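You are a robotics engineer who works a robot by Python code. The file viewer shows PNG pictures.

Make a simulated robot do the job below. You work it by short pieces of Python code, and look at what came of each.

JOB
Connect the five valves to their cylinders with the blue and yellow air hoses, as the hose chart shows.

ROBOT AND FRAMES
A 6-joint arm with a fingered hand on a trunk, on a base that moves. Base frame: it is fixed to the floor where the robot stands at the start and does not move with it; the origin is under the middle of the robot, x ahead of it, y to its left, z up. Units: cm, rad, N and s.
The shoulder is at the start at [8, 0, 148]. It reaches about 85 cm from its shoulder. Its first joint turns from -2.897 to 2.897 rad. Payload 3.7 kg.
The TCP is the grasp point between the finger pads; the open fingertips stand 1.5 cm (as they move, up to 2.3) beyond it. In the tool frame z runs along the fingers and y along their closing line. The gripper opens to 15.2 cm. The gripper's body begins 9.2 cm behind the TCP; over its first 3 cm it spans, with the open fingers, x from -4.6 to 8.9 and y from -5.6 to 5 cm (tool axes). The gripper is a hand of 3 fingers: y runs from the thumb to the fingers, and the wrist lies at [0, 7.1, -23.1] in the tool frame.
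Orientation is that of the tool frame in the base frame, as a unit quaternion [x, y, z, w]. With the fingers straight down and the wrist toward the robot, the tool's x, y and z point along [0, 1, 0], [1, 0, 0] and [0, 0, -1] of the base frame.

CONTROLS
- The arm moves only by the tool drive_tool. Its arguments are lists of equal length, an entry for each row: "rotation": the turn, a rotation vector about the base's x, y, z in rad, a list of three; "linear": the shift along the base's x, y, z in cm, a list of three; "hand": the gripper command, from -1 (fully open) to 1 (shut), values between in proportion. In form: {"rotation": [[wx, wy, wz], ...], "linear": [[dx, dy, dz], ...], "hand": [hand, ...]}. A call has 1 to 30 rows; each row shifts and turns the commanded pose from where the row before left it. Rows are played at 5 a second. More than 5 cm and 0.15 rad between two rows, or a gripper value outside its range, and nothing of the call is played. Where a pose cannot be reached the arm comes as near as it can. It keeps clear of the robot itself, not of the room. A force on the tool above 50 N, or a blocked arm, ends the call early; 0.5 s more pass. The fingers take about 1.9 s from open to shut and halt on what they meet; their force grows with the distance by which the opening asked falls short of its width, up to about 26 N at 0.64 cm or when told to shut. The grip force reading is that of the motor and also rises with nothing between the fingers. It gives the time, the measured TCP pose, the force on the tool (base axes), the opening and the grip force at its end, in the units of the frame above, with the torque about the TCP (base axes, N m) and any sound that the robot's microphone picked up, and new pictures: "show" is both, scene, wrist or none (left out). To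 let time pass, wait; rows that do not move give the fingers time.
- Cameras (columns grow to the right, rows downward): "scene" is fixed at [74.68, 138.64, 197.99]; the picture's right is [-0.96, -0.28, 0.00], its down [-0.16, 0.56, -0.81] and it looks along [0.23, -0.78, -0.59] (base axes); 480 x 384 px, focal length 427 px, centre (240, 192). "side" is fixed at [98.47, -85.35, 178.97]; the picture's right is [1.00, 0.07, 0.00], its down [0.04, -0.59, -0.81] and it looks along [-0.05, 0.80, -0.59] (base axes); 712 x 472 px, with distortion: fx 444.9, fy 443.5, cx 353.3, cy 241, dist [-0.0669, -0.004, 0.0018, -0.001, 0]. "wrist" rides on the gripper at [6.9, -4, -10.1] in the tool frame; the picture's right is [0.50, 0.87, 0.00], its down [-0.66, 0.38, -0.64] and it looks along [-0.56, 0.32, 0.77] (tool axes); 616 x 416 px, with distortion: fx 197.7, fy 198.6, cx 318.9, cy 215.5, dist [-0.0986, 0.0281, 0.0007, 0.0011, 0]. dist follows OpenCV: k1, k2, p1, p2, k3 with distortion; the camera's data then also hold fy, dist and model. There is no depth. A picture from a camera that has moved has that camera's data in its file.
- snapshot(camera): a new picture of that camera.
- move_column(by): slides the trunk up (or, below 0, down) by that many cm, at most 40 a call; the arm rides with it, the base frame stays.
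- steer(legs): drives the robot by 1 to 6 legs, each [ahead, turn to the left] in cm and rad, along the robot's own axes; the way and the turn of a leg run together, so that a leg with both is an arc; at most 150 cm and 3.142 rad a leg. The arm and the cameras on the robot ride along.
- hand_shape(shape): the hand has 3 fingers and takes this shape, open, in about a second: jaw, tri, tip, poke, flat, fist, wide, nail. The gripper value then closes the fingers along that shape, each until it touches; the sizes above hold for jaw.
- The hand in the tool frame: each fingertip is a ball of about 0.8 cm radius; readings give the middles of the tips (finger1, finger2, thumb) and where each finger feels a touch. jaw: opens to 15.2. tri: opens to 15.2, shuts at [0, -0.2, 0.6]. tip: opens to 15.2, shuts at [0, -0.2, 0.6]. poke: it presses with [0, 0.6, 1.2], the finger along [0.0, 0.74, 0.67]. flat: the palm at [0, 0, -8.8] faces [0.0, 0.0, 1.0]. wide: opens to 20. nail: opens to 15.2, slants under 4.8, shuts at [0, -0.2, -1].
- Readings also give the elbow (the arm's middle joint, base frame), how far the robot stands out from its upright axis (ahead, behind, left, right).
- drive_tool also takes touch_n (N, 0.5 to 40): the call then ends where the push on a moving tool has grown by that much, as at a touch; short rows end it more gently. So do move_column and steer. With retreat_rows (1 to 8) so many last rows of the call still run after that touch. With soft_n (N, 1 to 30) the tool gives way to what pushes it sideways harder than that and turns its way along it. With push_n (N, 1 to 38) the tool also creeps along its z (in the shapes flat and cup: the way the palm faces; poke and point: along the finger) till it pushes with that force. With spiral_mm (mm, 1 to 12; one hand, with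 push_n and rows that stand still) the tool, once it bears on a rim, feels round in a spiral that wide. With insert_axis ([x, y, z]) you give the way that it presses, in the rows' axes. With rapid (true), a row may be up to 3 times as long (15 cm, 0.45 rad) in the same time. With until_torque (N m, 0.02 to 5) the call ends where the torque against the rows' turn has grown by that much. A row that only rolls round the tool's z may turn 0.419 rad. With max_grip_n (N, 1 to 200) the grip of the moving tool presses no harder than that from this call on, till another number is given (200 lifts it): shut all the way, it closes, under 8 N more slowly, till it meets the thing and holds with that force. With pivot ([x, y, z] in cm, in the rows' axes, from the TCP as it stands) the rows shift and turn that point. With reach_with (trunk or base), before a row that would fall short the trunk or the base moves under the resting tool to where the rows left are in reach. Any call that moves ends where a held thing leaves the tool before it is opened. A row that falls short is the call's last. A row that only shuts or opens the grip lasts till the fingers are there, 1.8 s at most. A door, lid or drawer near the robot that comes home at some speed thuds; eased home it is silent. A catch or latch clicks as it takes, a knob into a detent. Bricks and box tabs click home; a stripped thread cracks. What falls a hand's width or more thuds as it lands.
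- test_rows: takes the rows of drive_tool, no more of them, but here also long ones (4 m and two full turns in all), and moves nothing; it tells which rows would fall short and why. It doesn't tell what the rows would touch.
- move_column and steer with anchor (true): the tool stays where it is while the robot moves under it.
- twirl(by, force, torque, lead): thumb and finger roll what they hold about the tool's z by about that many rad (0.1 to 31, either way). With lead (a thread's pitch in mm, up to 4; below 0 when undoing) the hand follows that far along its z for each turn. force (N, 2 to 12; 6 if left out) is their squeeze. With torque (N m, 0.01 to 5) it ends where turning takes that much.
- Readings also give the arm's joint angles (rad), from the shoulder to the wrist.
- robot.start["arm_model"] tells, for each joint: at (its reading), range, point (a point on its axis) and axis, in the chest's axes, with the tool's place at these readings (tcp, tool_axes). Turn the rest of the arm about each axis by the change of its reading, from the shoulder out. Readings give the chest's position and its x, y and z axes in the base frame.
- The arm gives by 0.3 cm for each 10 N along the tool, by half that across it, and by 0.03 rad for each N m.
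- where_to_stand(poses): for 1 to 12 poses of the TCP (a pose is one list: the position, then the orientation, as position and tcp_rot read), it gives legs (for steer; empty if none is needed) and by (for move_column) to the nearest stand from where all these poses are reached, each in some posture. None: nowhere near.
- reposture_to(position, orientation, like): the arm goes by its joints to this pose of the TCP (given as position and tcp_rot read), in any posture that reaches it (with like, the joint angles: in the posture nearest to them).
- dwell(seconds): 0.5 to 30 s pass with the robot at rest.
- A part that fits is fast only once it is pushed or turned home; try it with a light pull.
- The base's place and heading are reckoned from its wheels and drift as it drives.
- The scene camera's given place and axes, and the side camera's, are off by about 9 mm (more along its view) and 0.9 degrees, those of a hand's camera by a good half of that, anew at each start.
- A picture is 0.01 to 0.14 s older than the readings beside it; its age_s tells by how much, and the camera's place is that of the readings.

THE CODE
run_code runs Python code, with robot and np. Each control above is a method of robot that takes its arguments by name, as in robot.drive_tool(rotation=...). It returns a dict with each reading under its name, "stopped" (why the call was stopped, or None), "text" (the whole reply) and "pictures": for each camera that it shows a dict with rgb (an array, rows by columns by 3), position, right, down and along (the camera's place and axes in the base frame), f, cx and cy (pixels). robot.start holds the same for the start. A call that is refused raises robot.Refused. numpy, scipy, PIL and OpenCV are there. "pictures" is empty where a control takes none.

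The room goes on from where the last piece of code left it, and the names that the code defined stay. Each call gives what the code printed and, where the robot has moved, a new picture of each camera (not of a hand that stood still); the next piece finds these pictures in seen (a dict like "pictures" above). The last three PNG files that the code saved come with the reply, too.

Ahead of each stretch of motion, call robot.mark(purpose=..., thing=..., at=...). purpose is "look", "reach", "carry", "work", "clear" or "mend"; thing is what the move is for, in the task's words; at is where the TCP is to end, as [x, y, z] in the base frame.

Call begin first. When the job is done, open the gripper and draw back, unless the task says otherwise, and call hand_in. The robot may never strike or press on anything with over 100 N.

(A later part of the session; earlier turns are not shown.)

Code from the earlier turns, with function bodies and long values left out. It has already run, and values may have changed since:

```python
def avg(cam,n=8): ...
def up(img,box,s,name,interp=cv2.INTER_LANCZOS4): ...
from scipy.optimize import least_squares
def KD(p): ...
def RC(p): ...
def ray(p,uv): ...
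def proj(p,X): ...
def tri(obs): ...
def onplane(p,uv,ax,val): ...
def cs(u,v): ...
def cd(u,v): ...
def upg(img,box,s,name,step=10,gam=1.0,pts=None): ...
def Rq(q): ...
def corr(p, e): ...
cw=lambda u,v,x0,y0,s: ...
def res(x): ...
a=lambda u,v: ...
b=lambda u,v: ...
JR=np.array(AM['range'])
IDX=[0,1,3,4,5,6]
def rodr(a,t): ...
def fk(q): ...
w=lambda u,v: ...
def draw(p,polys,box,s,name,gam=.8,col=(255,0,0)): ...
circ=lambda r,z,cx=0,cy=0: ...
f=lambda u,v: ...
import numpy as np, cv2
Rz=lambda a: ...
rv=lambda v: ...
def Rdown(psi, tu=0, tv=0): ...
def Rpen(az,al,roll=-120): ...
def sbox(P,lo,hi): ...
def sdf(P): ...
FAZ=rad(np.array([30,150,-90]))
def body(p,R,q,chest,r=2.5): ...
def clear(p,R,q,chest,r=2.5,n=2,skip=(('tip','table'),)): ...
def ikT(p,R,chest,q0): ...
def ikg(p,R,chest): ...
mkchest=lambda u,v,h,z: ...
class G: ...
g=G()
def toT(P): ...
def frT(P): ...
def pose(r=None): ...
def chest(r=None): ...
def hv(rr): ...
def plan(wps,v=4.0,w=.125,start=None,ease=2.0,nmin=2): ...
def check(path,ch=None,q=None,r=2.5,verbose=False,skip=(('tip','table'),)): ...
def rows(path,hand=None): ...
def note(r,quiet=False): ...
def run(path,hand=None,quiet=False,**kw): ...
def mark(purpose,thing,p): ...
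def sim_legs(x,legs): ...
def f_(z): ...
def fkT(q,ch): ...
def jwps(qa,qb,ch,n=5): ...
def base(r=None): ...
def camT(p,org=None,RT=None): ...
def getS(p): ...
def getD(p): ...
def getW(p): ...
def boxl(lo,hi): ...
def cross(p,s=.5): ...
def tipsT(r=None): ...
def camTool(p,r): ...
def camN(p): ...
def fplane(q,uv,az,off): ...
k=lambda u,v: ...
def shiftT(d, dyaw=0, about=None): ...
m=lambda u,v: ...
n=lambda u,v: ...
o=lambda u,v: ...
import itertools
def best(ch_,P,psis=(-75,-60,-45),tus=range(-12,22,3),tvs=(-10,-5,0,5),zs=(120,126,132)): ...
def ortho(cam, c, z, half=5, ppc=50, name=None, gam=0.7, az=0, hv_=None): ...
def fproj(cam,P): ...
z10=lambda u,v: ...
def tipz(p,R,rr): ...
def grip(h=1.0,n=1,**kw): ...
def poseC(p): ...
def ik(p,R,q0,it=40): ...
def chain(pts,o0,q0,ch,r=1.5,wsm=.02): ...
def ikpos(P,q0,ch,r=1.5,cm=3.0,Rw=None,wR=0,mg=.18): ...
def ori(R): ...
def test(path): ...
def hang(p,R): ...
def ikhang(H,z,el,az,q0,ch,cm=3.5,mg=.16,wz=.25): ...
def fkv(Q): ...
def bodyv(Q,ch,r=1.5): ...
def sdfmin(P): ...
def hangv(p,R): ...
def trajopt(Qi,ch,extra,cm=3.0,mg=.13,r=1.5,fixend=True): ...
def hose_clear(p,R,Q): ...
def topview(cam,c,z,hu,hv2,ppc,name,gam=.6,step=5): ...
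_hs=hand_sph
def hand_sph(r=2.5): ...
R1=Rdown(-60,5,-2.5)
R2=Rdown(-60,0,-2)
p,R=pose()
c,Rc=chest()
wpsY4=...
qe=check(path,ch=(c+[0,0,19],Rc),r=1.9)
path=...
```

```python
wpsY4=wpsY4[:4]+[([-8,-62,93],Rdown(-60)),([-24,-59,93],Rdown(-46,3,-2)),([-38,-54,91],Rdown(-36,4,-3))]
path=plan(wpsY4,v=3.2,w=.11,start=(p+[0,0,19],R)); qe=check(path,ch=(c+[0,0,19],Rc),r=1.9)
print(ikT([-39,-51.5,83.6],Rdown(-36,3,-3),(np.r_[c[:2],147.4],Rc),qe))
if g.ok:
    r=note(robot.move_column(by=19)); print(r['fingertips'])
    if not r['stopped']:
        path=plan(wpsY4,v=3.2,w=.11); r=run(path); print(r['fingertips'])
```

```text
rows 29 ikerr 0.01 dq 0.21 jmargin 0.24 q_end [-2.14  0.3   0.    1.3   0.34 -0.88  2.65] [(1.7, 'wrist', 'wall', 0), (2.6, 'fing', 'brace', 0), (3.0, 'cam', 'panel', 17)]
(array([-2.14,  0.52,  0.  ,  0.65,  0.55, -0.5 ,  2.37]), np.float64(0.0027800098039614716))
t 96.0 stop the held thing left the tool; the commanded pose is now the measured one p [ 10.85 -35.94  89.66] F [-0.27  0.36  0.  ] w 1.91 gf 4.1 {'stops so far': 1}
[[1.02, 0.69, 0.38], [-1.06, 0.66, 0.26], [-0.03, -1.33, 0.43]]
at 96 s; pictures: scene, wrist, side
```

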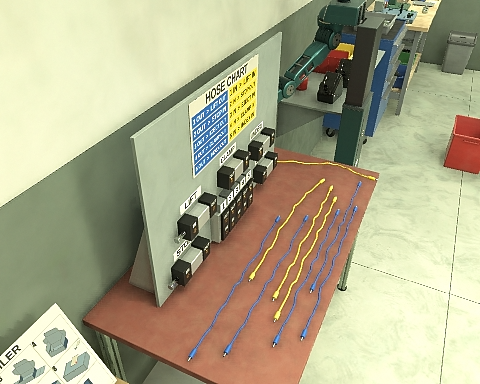

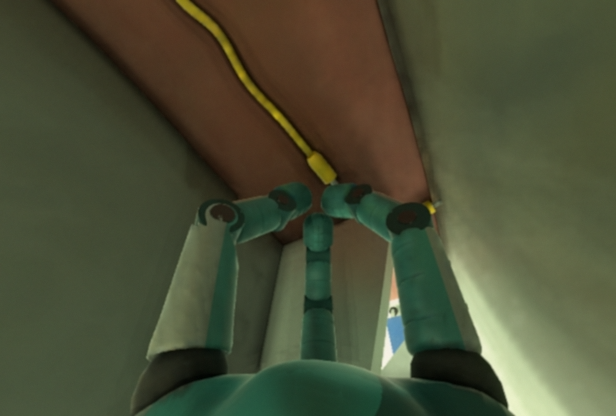

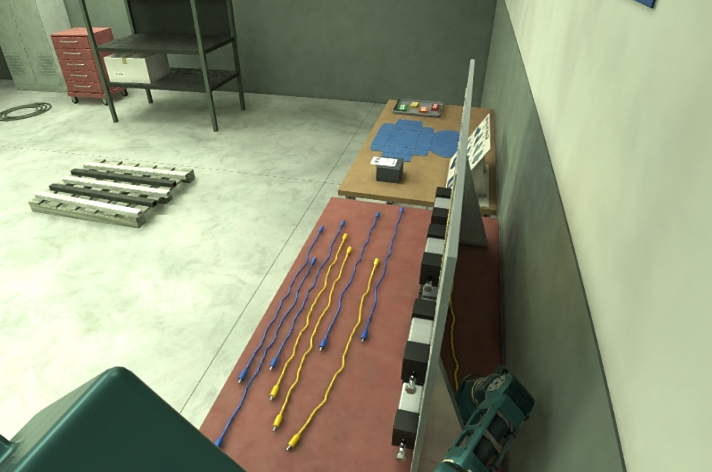

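```python
W15=avg('wrist',4); w15=getW(W15); topview(w15,[11,-36],82.68,6,7,50,'a.png',step=1)
p,R=pose(); c,Rc=chest(); print(c,g.r['joint angles'])
_hs_lin=_hs
def _hs(r=2.5):
    L=[]
    for a in FAZ:
        e=np.array([np.cos(a),np.sin(a),0])
        dip=np.interp(r,[.8,2.9,8.4],[2.3,4.1,7.75]);pip=np.interp(r,[.8,2.9,8.4],[4.5,5.55,6.7])
        for rr,z,s in((r,.6,.8),(dip,-1.5,.9),(pip,-4.5,1.05),((pip+3.9)/2,-7,1.1),(3.7,-10.2,1.4)): L.append([*(e*rr+[0,0,z]),s])
    L+=[[0,0,-12,4.4],[7.2,-4.15,-10.9,1.8],[0,2.5,-17.7,3.8],[0,7.1,-23.1,4.6]]
    return np.array(L)
for P in([10.85,-35.94,89.66],[10,-34.3,93],[9.8,-34,94]):
    q,e=ikT(P,R,(c,Rc),g.r['joint angles']);print(P,q,round(e,2),clear(np.array(P),R,q,(c,Rc),8.4,n=4))
g.shape='nail'
for zc in(131,128,125):
  for tu,tv in((0,-3),(2,-3),(2,0),(3,-2)):
    Rg=Rdown(-60,tu,tv);P=np.array([10.5,-35.8,81.9]);ch2=(np.r_[c[:2],zc],Rc);q,e=ikT(P,Rg,ch2,g.r['joint angles']);print(zc,tu,tv,q[3].round(2),round(e,2),clear(P,Rg,q,ch2,2.7,n=3,skip=(('tip','table'),('fing','table'))))
g.shape='jaw'
```

```text
[-17.09 -92.61 133.66] [-1.127, 0.888, 0.0, 0.728, 0.618, -1.206, 2.066]
[10.85, -35.94, 89.66] [-1.13  0.89  0.    0.72  0.62 -1.2   2.06] 0.0 [(-0.1, 'tip', 'brace'), (0.3, 'fing', 'brace'), (0.6, 'tip', 'wall'), (1.1, 'fing', 'wall')]
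[10, -34.3, 93] [-1.15  0.95  0.    0.73  0.6  -1.24  2.13] 0.01 [(1.4, 'tip', 'wall'), (1.6, 'tip', 'brace'), (1.9, 'fing', 'brace'), (1.9, 'fing', 'wall')]
[9.8, -34, 94] [-1.16  0.96  0.    0.74  0.59 -1.26  2.15] 0.01 [(1.6, 'tip', 'wall'), (1.9, 'tip', 'brace'), (2.1, 'fing', 'wall'), (2.2, 'fing', 'brace')]
131 0 -3 0.32 0.01 [(0.5, 'fore', 'brace'), (1.3, 'fing', 'brace'), (1.3, 'wrist', 'brace')]
131 2 -3 0.24 0.26 [(1.1, 'fore', 'brace'), (1.2, 'wrist', 'wall'), (1.3, 'fing', 'brace')]
131 2 0 0.03 1.32 [(1.1, 'wrist', 'wall'), (1.2, 'fore', 'brace'), (1.5, 'fing', 'brace')]
131 3 -2 0.1 0.82 [(0.8, 'wrist', 'wall'), (1.3, 'fing', 'brace'), (1.5, 'fore', 'brace')]
128 0 -3 0.65 0.01 [(0.1, 'fore', 'brace'), (1.3, 'fing', 'brace'), (1.3, 'wrist', 'brace')]
128 2 -3 0.59 0.0 [(0.7, 'fore', 'brace'), (1.2, 'wrist', 'wall'), (1.3, 'fing', 'brace')]
128 2 0 0.33 0.01 [(0.7, 'fore', 'brace'), (1.1, 'wrist', 'wall'), (1.5, 'fing', 'brace')]
128 3 -2 0.48 0.01 [(0.8, 'wrist', 'wall'), (1.0, 'fore', 'brace'), (1.3, 'fing', 'brace')]
125 0 -3 0.8 0.0 [(-0.1, 'fore', 'brace'), (1.3, 'fing', 'brace'), (1.3, 'wrist', 'brace')]
125 2 -3 0.76 0.0 [(0.4, 'fore', 'brace'), (1.2, 'wrist', 'wall'), (1.3, 'fing', 'brace')]
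125 2 0 0.63 0.01 [(0.3, 'fore', 'brace'), (1.1, 'wrist', 'wall'), (1.5, 'fing', 'brace')]
125 3 -2 0.69 0.0 [(0.7, 'fore', 'brace'), (0.8, 'wrist', 'wall'), (1.3, 'fing', 'brace')]
at 97 s; pictures: a.png
```

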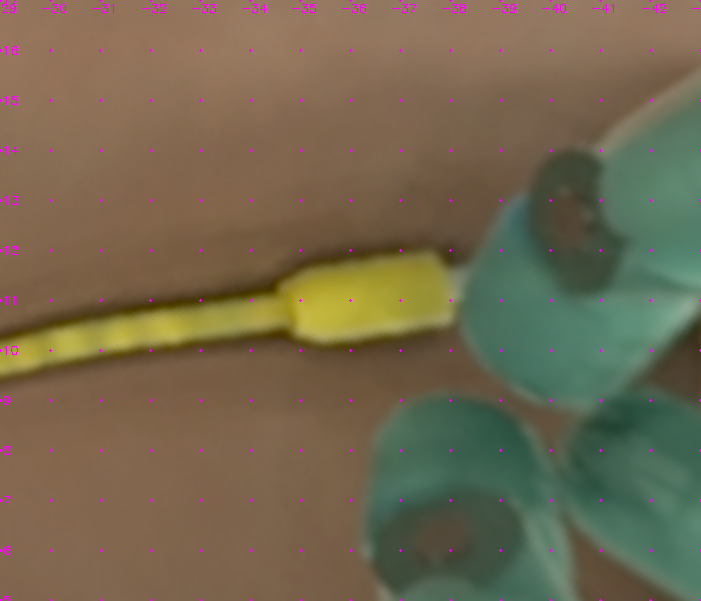

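```python
mark('mend','second yellow hose behind the panel',[10.6,-36.2,81.9])
run(plan([([9.9,-34.2,93.5],R,2)],ease=1),hand=hv(2.7))
note(robot.hand_shape(shape='nail')); g.shape='nail'; g.hand=-1.0
Rg=Rdown(-54,1,-2.5)
grip(1-2*3.8/15.2)
path=plan([([10.62,-36.2,88.3],Rg,2)]); check(path,r=2.7); run(path)
note(robot.move_column(by=-6.0)); print(tipsT())
r=grip(g.hand,n=4,push_n=3); print(tipsT(),poseC(robot.snapshot(camera='wrist')['pictures']['wrist'])[0])
```

```text
t 97.8 stop None p [  9.75 -34.43  93.75] F [-1.01  0.54 -0.2 ] w 3.69 gf 0.1 {"joints allow a turn about the tool's z of": [0.698, -0.349], 'stops so far': 1}
   off target [-0.15 -0.23  0.25] ang 0.003
t 98.7 stop None p [  9.75 -34.45  93.7 ] F [0.39 0.07 0.5 ] w 14.23 gf 0.0 {'stops so far': 1}
t 101.7 stop None p [  9.75 -34.45  93.7 ] F [-0.15  0.28  0.  ] w 3.87 gf 0.0 {'mean force': [0.05, 0.03, 0.07], "joints allow a turn about the tool's z of": [0.698, -0.349], 'stops so far': 1}
   tips [[2.27, 1.25, -1.02], [-2.38, 1.44, -1.13], [-0.07, -2.86, -0.91]]
rows 5 ikerr 0.01 dq 0.08 jmargin 0.53 q_end [-1.12  0.94  0.    0.56  0.7  -1.18  1.89] [(0.6, 'fing', 'brace', 5), (0.8, 'wrist', 'wall', 5), (2.3, 'fore', 'brace', 0)]
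t 103.0 stop None p [ 10.67 -36.01  88.22] F [-0.29 -0.66  0.1 ] w 3.81 gf 0.0 {"joints allow a turn about the tool's z of": [0.873, 0.0], 'stops so far': 1}
   off target [ 0.05  0.19 -0.08] ang 0.003
t 104.3 stop None p [ 10.69 -35.98  82.32] F [ 0.6  -1.11 -0.1 ] w 3.81 gf 0.0 {'stops so far': 1}
[[ 13.28 -35.7   83.31]
 [  9.63 -38.59  83.35]
 [  8.97 -33.75  83.36]]
t 105.2 stop None p [ 10.62 -35.97  81.84] F [0.06 0.21 2.  ] w 3.82 gf 0.1 {'mean force': [-0.07, -0.05, 0.68], 'touch': [[1.56, 1.52, -0.18], [-2.15, 1.4, -0.21], None], "joints allow a turn about the tool's z of": [0.873, 0.0], 'stops so far': 1}
   tips [[2.27, 1.25, -1.02], [-2.33, 1.44, -0.93], [-0.07, -2.86, -0.91]]
[[ 13.21 -35.7   82.83]
 [  9.59 -38.55  82.66]
 [  8.9  -33.74  82.88]] [ 10.67 -36.    81.82]
at 105 s; pictures: scene, wrist, side
```

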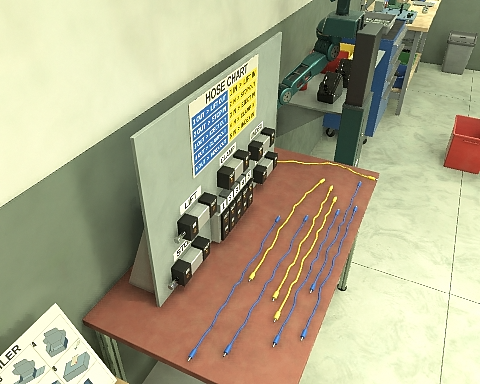

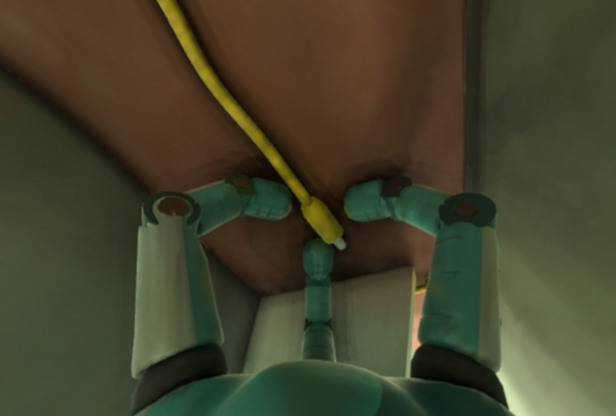

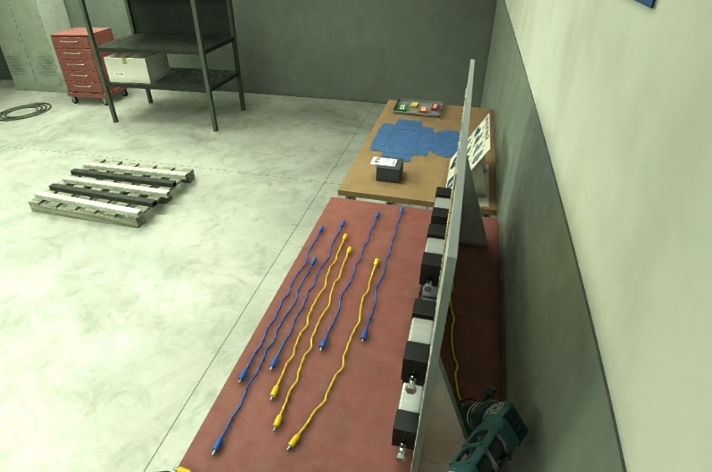

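```python
r=grip(1.0,n=1,push_n=3,max_grip_n=5)
p,R=pose()
path=plan([(p+[0,0,2.5],R,.8)],ease=1); run(path); print(g.r['fingertips'])
W16=robot.snapshot(camera='wrist')['pictures']['wrist']; upg(W16['rgb'],(250,140,400,280),7,'a.png',gam=.6)
```

```text
t 106.8 stop None p [ 10.72 -35.96  81.75] F [-0.3   0.56  3.6 ] w 1.97 gf 4.4 {'touch': [[1.11, 0.67, -0.7], [-0.91, 1.11, -0.86], [0.51, -1.28, -0.86]], "joints allow a turn about the tool's z of": [0.873, 0.0], 'stops so far': 1}
   tips [[1.56, 0.89, -0.94], [-1.42, 0.79, -1.03], [0.03, -1.8, -1.14]]
t 108.2 stop None p [ 10.65 -36.01  84.23] F [-0.08 -0.12 -0.4 ] w 1.91 gf 4.4 {'touch': [[0.87, 0.63, -0.93], [-0.79, 1.05, -0.95], [0.4, -1.27, -0.9]], "joints allow a turn about the tool's z of": [0.873, -0.175], 'stops so far': 1}
   off target [-0.07 -0.04 -0.02] ang 0.003
[[1.56, 0.89, -0.94], [-1.42, 0.79, -1.03], [0.03, -1.8, -1.14]]
at 108 s; pictures: scene, wrist, side, a.png
```

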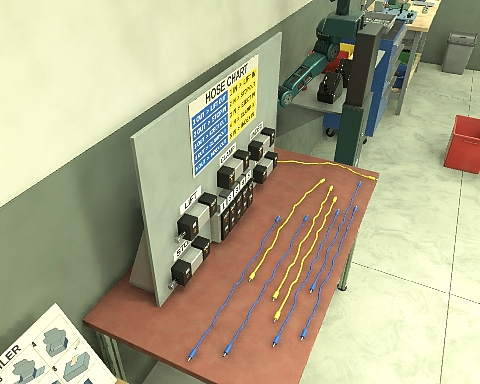

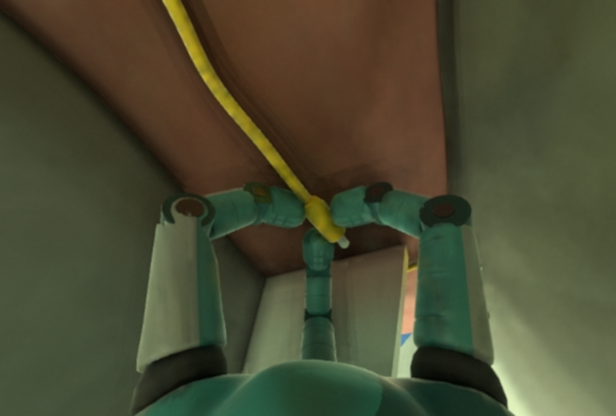

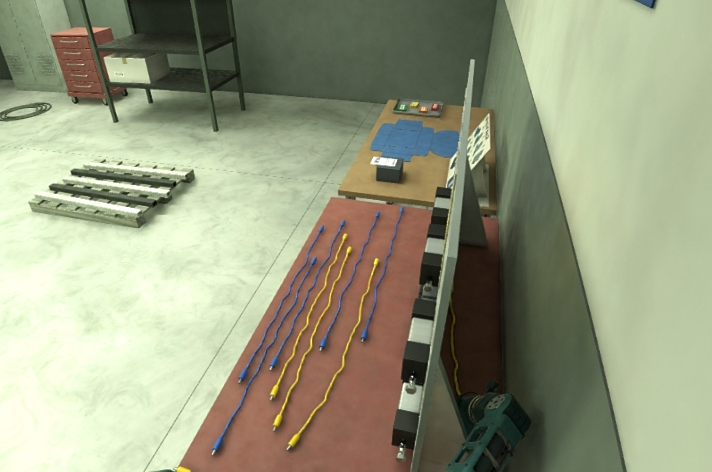

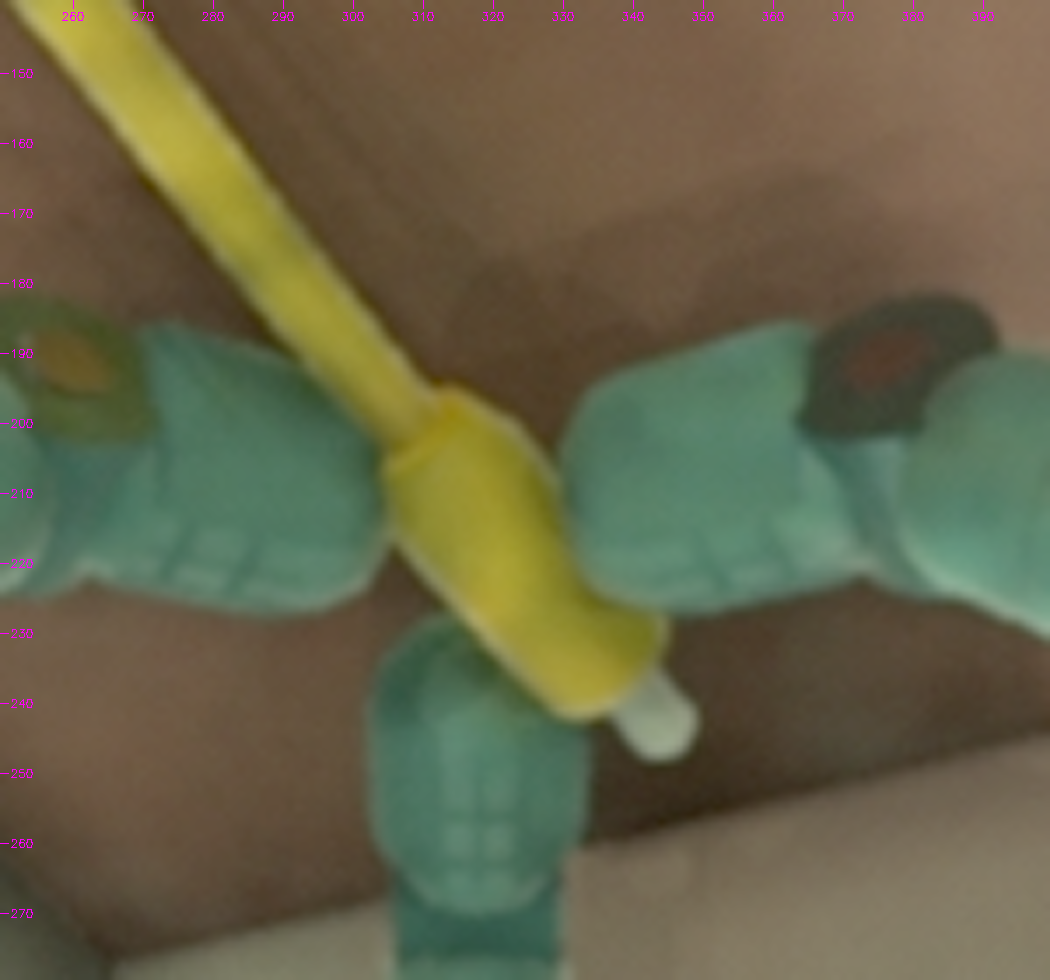

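```python
mark('carry','second yellow hose behind the panel',[-39,-51.5,82])
p,R=pose(); c,Rc=chest()
wpsY4=[([11.2,-37.5,109],Rdown(-58,-2,-5)),([11.3,-47,110],Rdown(-60,-2,-5)),([10.5,-56,105],Rdown(-60,-1,-4)),([4,-62,95],Rdown(-62,0,-2)),([-8,-62,92],Rdown(-60)),([-24,-59,92],Rdown(-46,3,-2)),([-38,-54,90],Rdown(-36,4,-3))]
path=plan(wpsY4,v=3.2,w=.11,start=(p+[0,0,19.6],R)); qe=check(path,ch=(c+[0,0,19.6],Rc),r=1.8)
if g.ok:
    r=note(robot.move_column(by=19.6)); print(r['fingertips'])
    if not r['stopped']:
        path=plan(wpsY4,v=3.2,w=.11); r=run(path); print(r['fingertips'])
```

```text
rows 28 ikerr 0.00 dq 0.23 jmargin 0.26 q_end [-2.15  0.3   0.    1.26  0.35 -0.84  2.64] [(0.8, 'wrist', 'wall', 0), (2.0, 'fing', 'brace', 0), (2.5, 'fore', 'wall', 0)]
t 111.1 stop None p [ 10.69 -35.93 103.71] F [ 0.23  0.45 -0.8 ] w 1.85 gf 5.6 {'touch': [[0.89, 0.63, -0.89], [-0.8, 1.11, -1.06], [0.5, -1.32, -0.93]], 'stops so far': 1}
[[1.56, 0.89, -0.94], [-1.42, 0.79, -1.03], [-0.03, -1.87, -0.98]]
t 117.1 stop stopped in row 28: the held thing left the tool; the commanded pose is now the measured one p [-34.12 -55.54  90.94] F [ 0.   0.  -0.2] w 1.66 gf 5.5 {'touch': [[0.57, 0.31, -0.47], [-0.69, 0.25, -1.24], [-0.07, -0.89, -1.21]], "joints allow a turn about the tool's z of": [0.175, -3.84], 'stops so far': 1, 'stopped in row 28': 'the held thing left the tool; the commanded pose is now the measured one'}
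   off target [ 3.88 -1.54  0.94] ang 0.043
[[1.16, 0.62, -1.09], [-1.21, 0.63, -1.1], [-0.03, -1.59, -1.22]]
at 117 s; pictures: scene, wrist, side
```

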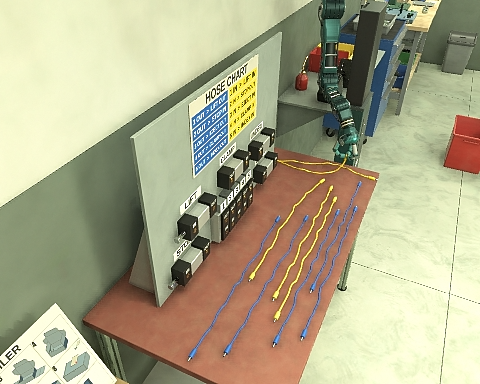

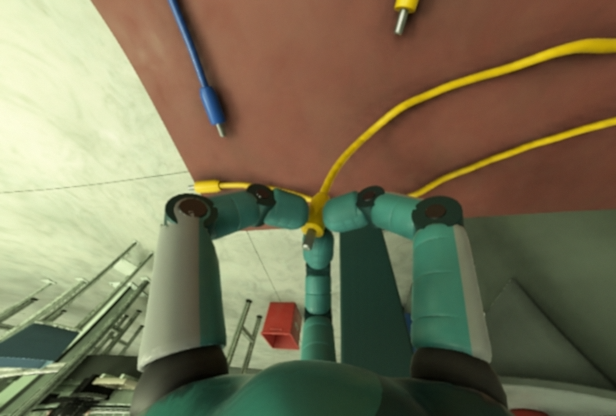

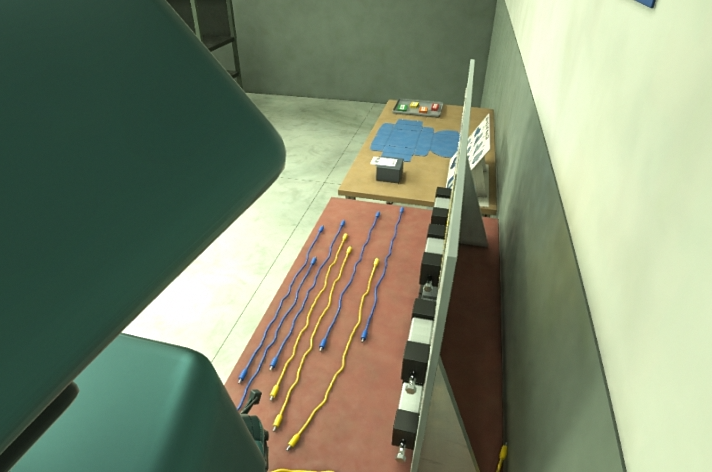

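```python
W17=robot.snapshot(camera='wrist')['pictures']['wrist']; upg(W17['rgb'],(250,140,400,280),7,'a.png',gam=.7)
upg(seen['side']['rgb'],(440,400,540,472),6,'b.png',gam=.6)
```

```text
at 117 s; pictures: a.png, b.png
```

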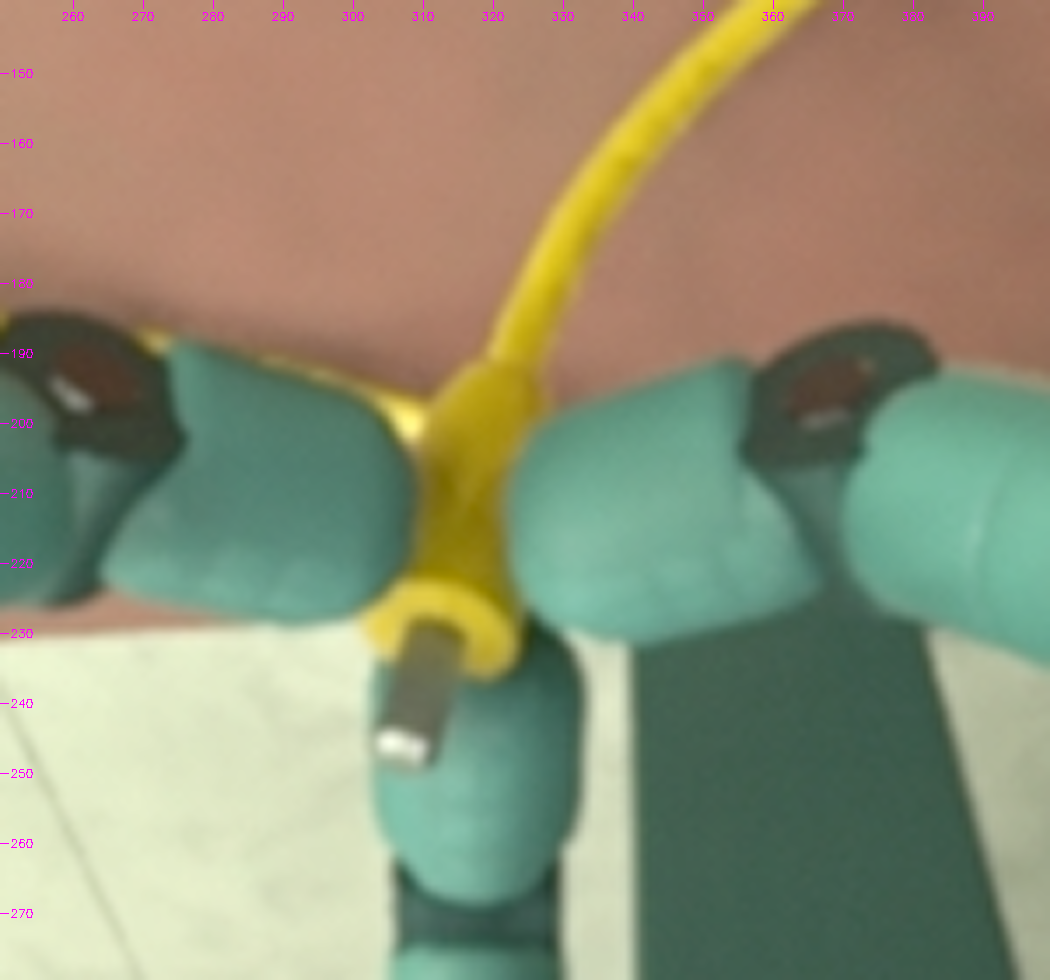

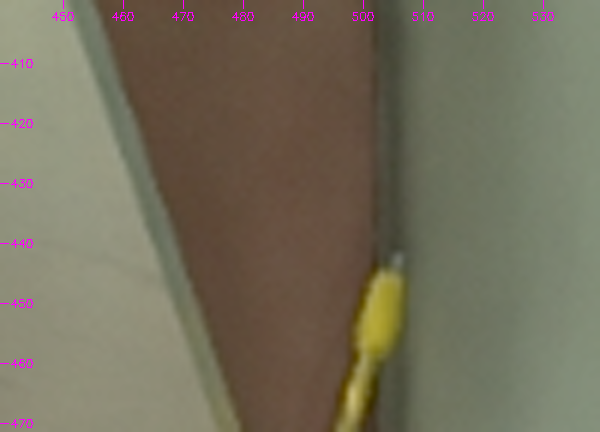

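```python
p,R=pose()
path=plan([([-36.5,-52.5,87],Rdown(-38,10,6),1.8),([-38,-51.5,84],Rdown(-38,18,12),1.2)]); check(path,r=1.5)
if g.ok:
    run(path); print(g.r['fingertips'])
    W18=robot.snapshot(camera='wrist')['pictures']['wrist']; upg(W18['rgb'],(250,140,400,280),5,'a.png',gam=.7)
```

```text
rows 8 ikerr 1.51 dq 0.33 jmargin 0.31 q_end [-1.95  0.65  0.    0.36  1.11 -0.68  1.97] [(1.7, 'fing', 'table', 8), (8.3, 'cam', 'table', 8), (8.8, 'palm', 'table', 8)]
at 117 s; pictures: none, as the robot has not moved
```

```python
path=plan([([-36,-52.5,87.5],Rdown(-38,6,-2),1.8),([-37.5,-51.5,84.2],Rdown(-38,7,0),1.2)]); check(path,r=1.5)
if g.ok:
    run(path); print(g.r['fingertips'])
    W18=robot.snapshot(camera='wrist')['pictures']['wrist']; upg(W18['rgb'],(250,140,400,280),4,'a.png',gam=.7)
    mark('clear','second yellow hose',[-33,-62,100])
    grip(1-2*4.2/15.2)
    path=plan([([-37,-52.5,90],Rdown(-36,5,0),2.5),([-34,-58,101],Rdown(-25,0,0))],v=4);check(path,r=2.9);run(path)
```

```text
rows 8 ikerr 0.00 dq 0.12 jmargin 0.35 q_end [-2.07  0.47  0.    0.74  0.65 -0.58  2.33] [(2.9, 'fing', 'table', 8), (9.7, 'palm', 'table', 8), (11.1, 'cam', 'table', 8)]
t 119.5 stop None p [-37.63 -51.53  84.08] F [-1.35 -0.44  0.5 ] w 1.41 gf 3.2 {'touch': [[0.37, 0.41, -0.51], [-1.03, 0.09, -0.43], [-0.48, -1.11, -0.79]], "joints allow a turn about the tool's z of": [0.175, -0.524], 'stops so far': 1}
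   off target [-0.13 -0.03 -0.12] ang 0.004
[[1.0, 0.6, -1.22], [-1.26, 0.85, -0.96], [0.0, -1.6, -1.17]]
t 120.7 stop None p [-37.63 -51.55  84.06] F [-0.21  0.06  0.5 ] w 4.51 gf 0.1 {'mean force': [-0.35, 0.23, 0.38], "joints allow a turn about the tool's z of": [0.175, -0.524], 'stops so far': 1}
   tips [[2.42, 1.39, -0.97], [-2.51, 1.36, -0.88], [0.03, -2.9, -0.84]]
rows 8 ikerr 0.01 dq 0.19 jmargin 0.39 q_end [-2.1   0.25  0.    1.79  0.38 -1.45  2.6 ] [(2.6, 'fing', 'table', 0), (9.6, 'palm', 'table', 0), (11.0, 'cam', 'table', 0)]
t 122.8 stop None p [-33.97 -58.07 101.01] F [ 0.29  0.66 -1.1 ] w 3.97 gf 0.0 {"joints allow a turn about the tool's z of": [0.349, -1.047], 'stops so far': 1}
   off target [ 0.03 -0.07  0.01] ang 0.005
at 123 s; pictures: scene, wrist, side, a.png
```

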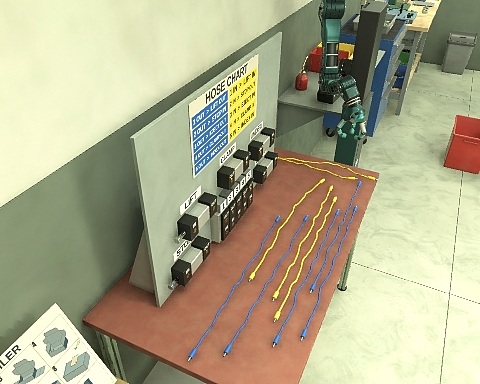

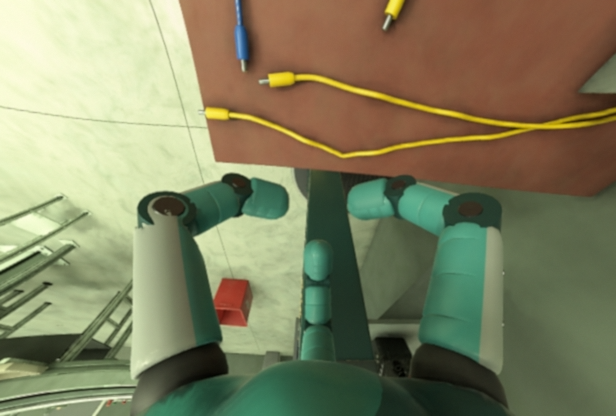

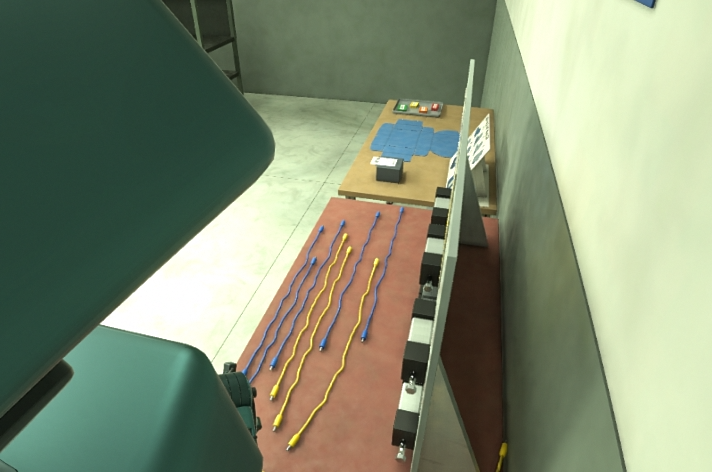

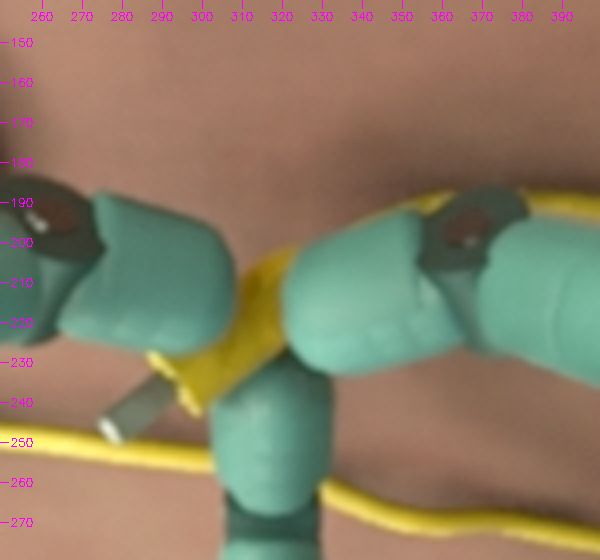

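```python
W19=avg('wrist',3); w19=getW(W19); S19=avg('scene',2); D19=avg('side',2)
PORT={'1IN':(11.3,86.4),'2IN':(5.7,86.4),'3IN':(.1,86.4),'4IN':(-5.5,86.4),'5IN':(-11.1,86.4),'1OUT':(11.3,92.8),'2OUT':(5.7,92.8),'3OUT':(.1,92.8),'4OUT':(-5.5,92.8),'5OUT':(-11.1,92.8),
 'LIFT IN':(33.8,105),'LIFT OUT':(20.8,105),'STOP IN':(39.8,89.8),'STOP OUT':(26.8,89.8),'CLAMP OUT':(6.5,108.4),'CLAMP IN':(-6.5,108.4),'INDEX OUT':(-20.8,105),'INDEX IN':(-33.8,105),'EJECT OUT':(-26.8,89.8),'EJECT IN':(-39.8,89.8)}
PORT={k:np.array([-5.1,*v]) for k,v in PORT.items()}
def feas(poses,ch):
    o=[]
    for nm,p,R in poses:
        q,e=ikg(p,R,ch); m=np.minimum(q-JR[:,0],JR[:,1]-q)[IDX].min(); o.append((nm,q,e,m))
    return o
poses=[(k,PORT[k]-[2,0,0],Rpen(0,78 if PORT[k][2]<87 else 88)) for k in('1IN','2IN','3IN','1OUT','2OUT','LIFT IN','LIFT OUT','STOP IN','STOP OUT')]
for nm,(u,v,az) in dict(Y3L=(-22,24.7,90),Y2L=(-33,29,90),B5L=(-18.8,60.7,90),B4L=(-27.6,54.7,90),B5R=(-18.7,-8.9,-90),Y3R=(-25,-32,-90),Y2R=(-33,-20,-90)).items():
    poses+=[(nm+' v1',[u,v,82],Rpen(az,0,-90)),(nm+' v2',[u,v,82],Rpen(az,0,-150)),(nm+' up',[u,v,88],Rpen(az,80,-120))]
print(Rpen(90,0,-90)[:,1],Rpen(90,0,-150)[:,1])
for z in(126,136):
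    print('chest',z)
    for nm,q,e,m in feas(poses,mkchest(-63,16,30,z)): print('  %-9s'%nm,q,round(e,1),round(m,2))
```

```text
[ 1. -0.  0.] [0.5  0.87 0.  ]
chest 126
  1IN       [ 1.02  0.03  0.    1.77  0.99 -1.36  0.12] 0.0 0.65
  2IN       [ 1.17  0.12  0.    1.66  1.04 -1.46  0.03] 0.0 0.54
  3IN       [ 1.29  0.23  0.    1.51  1.06 -1.55 -0.07] 0.0 0.46
  1OUT      [ 1.04  0.02  0.    1.89  1.08 -1.32  0.07] 0.0 0.68
  2OUT      [ 1.19  0.11  0.    1.78  1.15 -1.44 -0.01] 0.0 0.57
  LIFT IN   [ 0.24  0.1   0.    2.3   0.35 -1.23  0.93] 0.0 0.27
  LIFT OUT  [ 0.73  0.09  0.    2.32  0.78 -1.41  0.65] 0.0 0.25
  STOP IN   [ 0.04 -0.01  0.    1.8   0.26 -0.59  0.91] 0.0 0.76
  STOP OUT  [ 0.5  -0.11  0.    1.91  0.81 -0.84  0.32] 0.0 0.66
  Y3L v1    [ 0.71  0.58  0.    1.77  1.06 -2.01  0.91] 40.6 0.0
  Y3L v2    [ 0.19  0.38  0.    1.8  -0.87 -2.01 -1.36] 18.5 0.0
  Y3L up    [ 1.01  0.47  0.    1.29  0.89 -2.01 -0.85] 22.4 0.0
  Y2L v1    [ 0.54  0.38  0.    2.01  1.47 -2.01  1.46] 38.1 0.0
  Y2L v2    [-0.21  0.26  0.    2.14 -1.25 -2.01 -1.49] 30.6 0.0
  Y2L up    [ 1.22  0.12  0.    1.86  1.23 -2.01 -0.56] 32.3 0.0
  B5L v1    [-0.22  1.    0.    0.54  0.48 -2.01  0.83] 2.7 0.0
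  B5L v2    [-0.33  1.06  0.    0.44 -0.14 -2.01 -0.22] 3.8 0.0
  B5L up    [ 0.12  0.56  0.    1.02  1.09 -1.81 -0.42] 0.0 0.2
  B4L v1    [-0.24  0.66  0.    1.22  0.65 -2.01  1.1 ] 10.3 0.0
  B4L v2    [-0.4   0.75  0.    1.19 -0.17 -2.01 -0.24] 21.4 0.0
  B4L up    [ 0.17  0.21  0.    1.58  1.15 -1.95 -0.25] 0.0 0.05
  B5R v1    [ 1.29  0.42  0.    1.63  0.46 -1.51  2.48] 0.0 0.5
  B5R v2    [ 1.33  0.62  0.    1.26  0.74 -1.99  1.57] 0.0 0.02
  B5R up    [ 0.74  0.07  0.    1.76 -0.75 -0.98  2.09] 0.0 0.8
  Y3R v1    [ 1.66  1.12  0.    0.24  0.7  -1.12  1.76] 0.2 0.2
  Y3R v2    [ 1.65  1.18  0.    0.17  0.54 -1.69  0.92] 6.1 0.13
  Y3R up    [ 1.4   0.27  0.    1.48 -0.03 -0.65  1.3 ] 0.0 1.08
  Y2R v1    [ 1.71  0.45  0.    1.57  0.65 -1.69  2.14] 0.0 0.32
  Y2R v2    [ 1.7   0.67  0.    1.18  0.68 -2.01  1.23] 6.4 0.0
  Y2R up    [ 1.34 -0.15  0.    1.99 -0.11 -0.75  1.39] 0.0 0.57
chest 136
  1IN       [ 1.02  0.06  0.    1.35  1.1  -1.16 -0.23] 0.0 0.85
  2IN       [ 1.17  0.16  0.    1.23  1.11 -1.27 -0.33] 0.0 0.73
  3IN       [ 1.29  0.29  0.    1.05  1.11 -1.35 -0.43] 0.0 0.65
  1OUT      [ 1.04  0.01  0.    1.51  1.2  -1.16 -0.29] 0.0 0.84
  2OUT      [ 1.19  0.11  0.    1.39  1.22 -1.29 -0.37] 0.0 0.71
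  LIFT IN   [ 0.24 -0.05  0.    2.04  0.44 -0.85  0.75] 0.0 0.52
  LIFT OUT  [ 0.73 -0.06  0.    2.06  0.88 -1.13  0.33] 0.0 0.5
  STOP IN   [ 0.04  0.02  0.    1.38  0.65 -0.24  0.49] 0.0 1.17
  STOP OUT  [ 0.5  -0.08  0.    1.49  1.18 -0.62 -0.16] 0.0 1.07
  Y3L v1    [ 0.42  0.35  0.    1.45  0.11 -2.01  0.17] 17.0 0.0
  Y3L v2    [ 0.24  0.28  0.    1.47 -0.58 -2.01 -1.01] 6.8 0.0
  Y3L up    [ 0.93  0.57  0.    0.6   0.52 -2.01 -1.33] 4.9 0.0
  Y2L v1    [ 0.28  0.06  0.    1.92  0.33 -2.01  0.48] 21.7 0.0
  Y2L v2    [-0.03  0.03  0.    1.87 -0.51 -2.01 -0.81] 15.8 0.0
  Y2L up    [ 0.98  0.11  0.    1.39  0.64 -2.01 -1.14] 15.1 0.0
  B5L v1    [-0.22  0.84  0.    0.57  0.45 -1.84  0.75] 5.7 0.17
  B5L v2    [-0.33  0.84  0.    0.6  -0.13 -1.98 -0.21] 6.7 0.03
  B5L up    [ 0.12  0.67  0.    0.43  1.02 -1.57 -0.83] 1.6 0.4
  B4L v1    [-0.25  0.68  0.    0.78  0.5  -1.95  0.84] 0.0 0.06
  B4L v2    [-0.38  0.84  0.    0.44 -0.1  -1.97 -0.15] 0.0 0.03
  B4L up    [ 0.17  0.25  0.    1.14  1.04 -1.77 -0.62] 0.0 0.24
  B5R v1    [ 1.29  0.37  0.    1.33  0.5  -1.19  2.31] 0.0 0.69
  B5R v2    [ 1.33  0.63  0.    0.87  0.67 -1.69  1.31] 0.0 0.31
  B5R up    [ 0.74  0.09  0.    1.35 -1.01 -0.73  2.49] 0.0 0.52
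  Y3R v1    [ 1.66  0.82  0.    0.57  0.66 -1.09  1.79] 4.0 0.53
  Y3R v2    [ 1.65  0.88  0.    0.54  0.52 -1.7   0.94] 8.8 0.31
  Y3R up    [ 1.4   0.33  0.    1.02 -0.08 -0.24  1.36] 0.0 0.98
  Y2R v1    [ 1.71  0.41  0.    1.26  0.65 -1.41  1.93] 0.0 0.6
  Y2R v2    [ 1.69  0.7   0.    0.73  0.56 -1.85  0.97] 0.0 0.15
  Y2R up    [ 1.34 -0.13  0.    1.6  -0.21 -0.37  1.5 ] 0.0 0.97
at 123 s; pictures: none, as the robot has not moved
```

```python
def ikall(p,R,ch):
    c,Rc=ch; w=(np.asarray(p,float)+R@[0,7.1,-23.1]-c)@Rc-[8,0,0]; out=[]
    if np.linalg.norm(w)>60.6: return out
    for q5,q6,q7 in itertools.product((0,-1.8,1.8),(-1,),(0,-2,2)):
        q,e=ikT(p,R,ch,[-np.arctan2(w[1],w[0]),.5,0,1.2,q5,q6,q7])
        if e<.05 and q[5]<0 and q[3]>.3: return [q]
    return out
for z in(130,138):
  ch=mkchest(-63,16,30,z); print('chest',z)
  for nm,(u,v,az) in dict(Y3L=(-22,24.7,90),Y2L=(-33,29,90),B5L=(-18.8,60.7,90),B4L=(-27.6,54.7,90),B5R=(-18.7,-8.9,-90),Y3R=(-25,-30,-90),Y2R=(-33,-20,-90)).items():
    for roll in(30,-30,-90,-150,90,150):
        s=[ikall([u,v,zz],Rpen(az,al,roll),ch) for zz,al in((82,0),(85,30),(87,60))]
        if all(s): print('  ',nm,roll,*[x[0][3:] for x in s])
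```

```text
chest 130
   Y3L 30 [ 1.98  0.61 -1.66  2.23] [ 1.81  1.2  -1.72  2.15] [ 1.38  1.67 -1.78  2.03]
   Y3L 150 [ 1.92 -0.71 -1.81 -2.01] [ 2.06 -0.09 -1.83 -2.09] [ 1.87  0.51 -1.78 -2.14]
   Y2L 30 [ 2.3   0.53 -1.57  2.37] [ 2.17  1.21 -1.73  2.17] [ 1.77  1.69 -1.86  2.09]
   B5L 30 [ 1.17  0.18 -1.08  2.86] [ 1.46  0.76 -0.86  2.61] [ 1.27  1.76 -0.77  1.85]
   B5L -30 [ 0.71  0.69 -1.43  1.69] [ 1.12  1.16 -1.45  1.46] [ 0.87  1.68 -1.51  0.92]
   B5L 90 [ 0.99 -0.57 -1.27 -2.15] [ 1.52 -0.2  -1.08 -2.16] [ 1.55  0.33 -0.61 -2.28]
   B4L 30 [ 1.7   0.13 -1.29  2.96] [ 1.89  0.69 -0.95  2.72] [ 1.68  1.67 -0.8   1.98]
   B4L -30 [ 1.47  0.69 -1.69  1.93] [ 1.66  1.15 -1.55  1.64] [ 1.45  1.67 -1.55  1.12]
   B4L 90 [ 1.58 -0.58 -1.52 -2.22] [ 1.95 -0.23 -1.22 -2.14] [ 1.92  0.3  -0.66 -2.24]
   B5R 30 [ 1.26 -0.71 -1.76 -1.71] [ 1.39 -1.2  -1.71 -1.47] [ 1.09 -1.65 -1.77 -1.03]
   B5R -30 [ 1.58 -0.3  -1.3  -2.7 ] [ 1.69 -0.91 -1.11 -2.46] [ 1.43 -1.68 -1.07 -1.97]
   B5R -90 [ 1.53  0.47 -1.39  2.42] [ 1.82 -0.01 -1.16  2.43] [ 1.74 -0.69 -0.8   2.66]
   B5R -150 [ 1.14  0.71 -1.88  1.47] [ 1.66  0.27 -1.8   1.51] [ 1.75 -0.26 -1.49  1.54]
   Y2R 30 [ 1.47 -0.64 -1.58 -2.06] [ 1.72 -1.07 -1.38 -1.74] [ 1.54 -1.67 -1.33 -1.12]
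   Y2R -90 [ 1.47  0.64 -1.58  2.06] [ 1.91  0.4  -1.28  1.92] [ 1.93  0.15 -0.64  1.77]
chest 138
   Y3L 30 [ 1.73  0.62 -1.41  2.05] [ 1.52  1.18 -1.61  1.87] [ 0.92  1.59 -1.8   1.66]
   Y3L 150 [ 1.66 -0.68 -1.58 -1.82] [ 1.83 -0.08 -1.52 -2.06] [ 1.6   0.5  -1.52 -2.28]
   Y2L 30 [ 2.03  0.55 -1.3   2.21] [ 1.88  1.18 -1.61  1.88] [ 1.4   1.59 -1.88  1.76]
   Y2L 150 [ 1.9  -0.71 -1.8  -1.59] [ 2.14 -0.14 -1.53 -1.88] [ 1.95  0.5  -1.52 -2.28]
   B5L 30 [ 0.78  0.24 -0.75  2.77] [ 1.13  1.01 -0.66  2.26] [ 0.74  2.1  -0.92  1.35]
   B5L 90 [ 0.42 -0.71 -0.91 -1.85] [ 1.23 -0.24 -0.79 -2.08] [ 1.2   0.62 -0.32 -2.6 ]
   B4L 30 [ 1.44  0.15 -1.    2.91] [ 1.6   0.88 -0.73  2.43] [ 1.29  1.95 -0.88  1.56]
   B4L -30 [ 1.19  0.69 -1.46  1.74] [ 1.37  1.17 -1.43  1.36] [ 1.01  1.67 -1.59  0.77]
   B4L -90 [ 0.62  0.49 -1.84  0.78] [ 1.21  0.8  -1.93  0.55] [ 1.11  1.1  -1.85  0.05]
   B4L 90 [ 1.3  -0.61 -1.28 -2.05] [ 1.69 -0.27 -0.93 -2.05] [ 1.61  0.51 -0.38 -2.48]
   B4L 150 [ 0.83 -0.61 -1.78 -1.1 ] [ 1.55 -0.31 -1.64 -1.2 ] [ 1.68  0.14 -1.19 -1.31]
   B5R -30 [ 1.3  -0.34 -1.02 -2.6 ] [ 1.4  -1.06 -0.94 -2.17] [ 1.   -1.86 -1.14 -1.58]
   B5R -150 [ 0.74  0.67 -1.61  1.25] [ 1.42  0.26 -1.53  1.43] [ 1.48 -0.28 -1.21  1.62]
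   Y2R 30 [ 1.18 -0.66 -1.34 -1.88] [ 1.43 -1.15 -1.25 -1.46] [ 1.13 -1.74 -1.38 -0.78]
   Y2R -90 [ 1.18  0.66 -1.34  1.88] [ 1.65  0.46 -1.01  1.79] [ 1.62  0.27 -0.34  1.64]
   Y2R -150 [ 0.56  0.55 -1.74  0.9 ] [ 1.5   0.34 -1.69  1.01] [ 1.69 -0.   -1.18  1.05]
   Y2R 90 [ 0.56 -0.55 -1.74 -0.9 ] [ 1.26 -0.83 -1.81 -0.69] [ 1.23 -1.15 -1.69 -0.16]
at 123 s; pictures: none, as the robot has not moved
```

```python
b0=base()
def mk(z): return [[-8,.07-b0[2]],[z[0],0],[-15,np.pi/2-.07],[z[1],0],[36.6,-np.pi/3]]
z=least_squares(lambda z:sim_legs(b0,mk(z))[-1,:2]-[-63.5,16],[-45,90]).x; legs=[[float(a),float(b)] for a,b in mk(z)]; tr=sim_legs(b0,legs)
print(legs,tr[::20],np.hypot(tr[:,0]+45.3,tr[:,1]+60.4).min())
mark('reach','yellow hose for STOP OUT',[-22,24.7,82])
r=note(robot.steer(legs=legs)); print(base(),r.get('cut short'))
```

```text
[[-8.0, 0.06934343638085706], [-46.65447100176167, 0.0], [-15.0, 1.5007963267948965], [92.01727557778474, 0.0], [36.6, -1.0471975511965976]] [[ -17.15  -92.77    0.  ]
 [ -25.14  -93.05    0.07]
 [ -71.68  -96.32    0.07]
 [ -80.98 -106.29    1.57]
 [ -80.98  -14.27    1.57]
 [ -63.5    16.      0.52]] 33.99336160384607
t 137.2 stop None p [-97.75  40.55 101.03] F [-1.08 -0.19  1.  ] w 3.97 gf 0.1 {'stops so far': 1}
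[-65.72  19.12   0.53] None
at 137 s; pictures: scene, wrist, side
```

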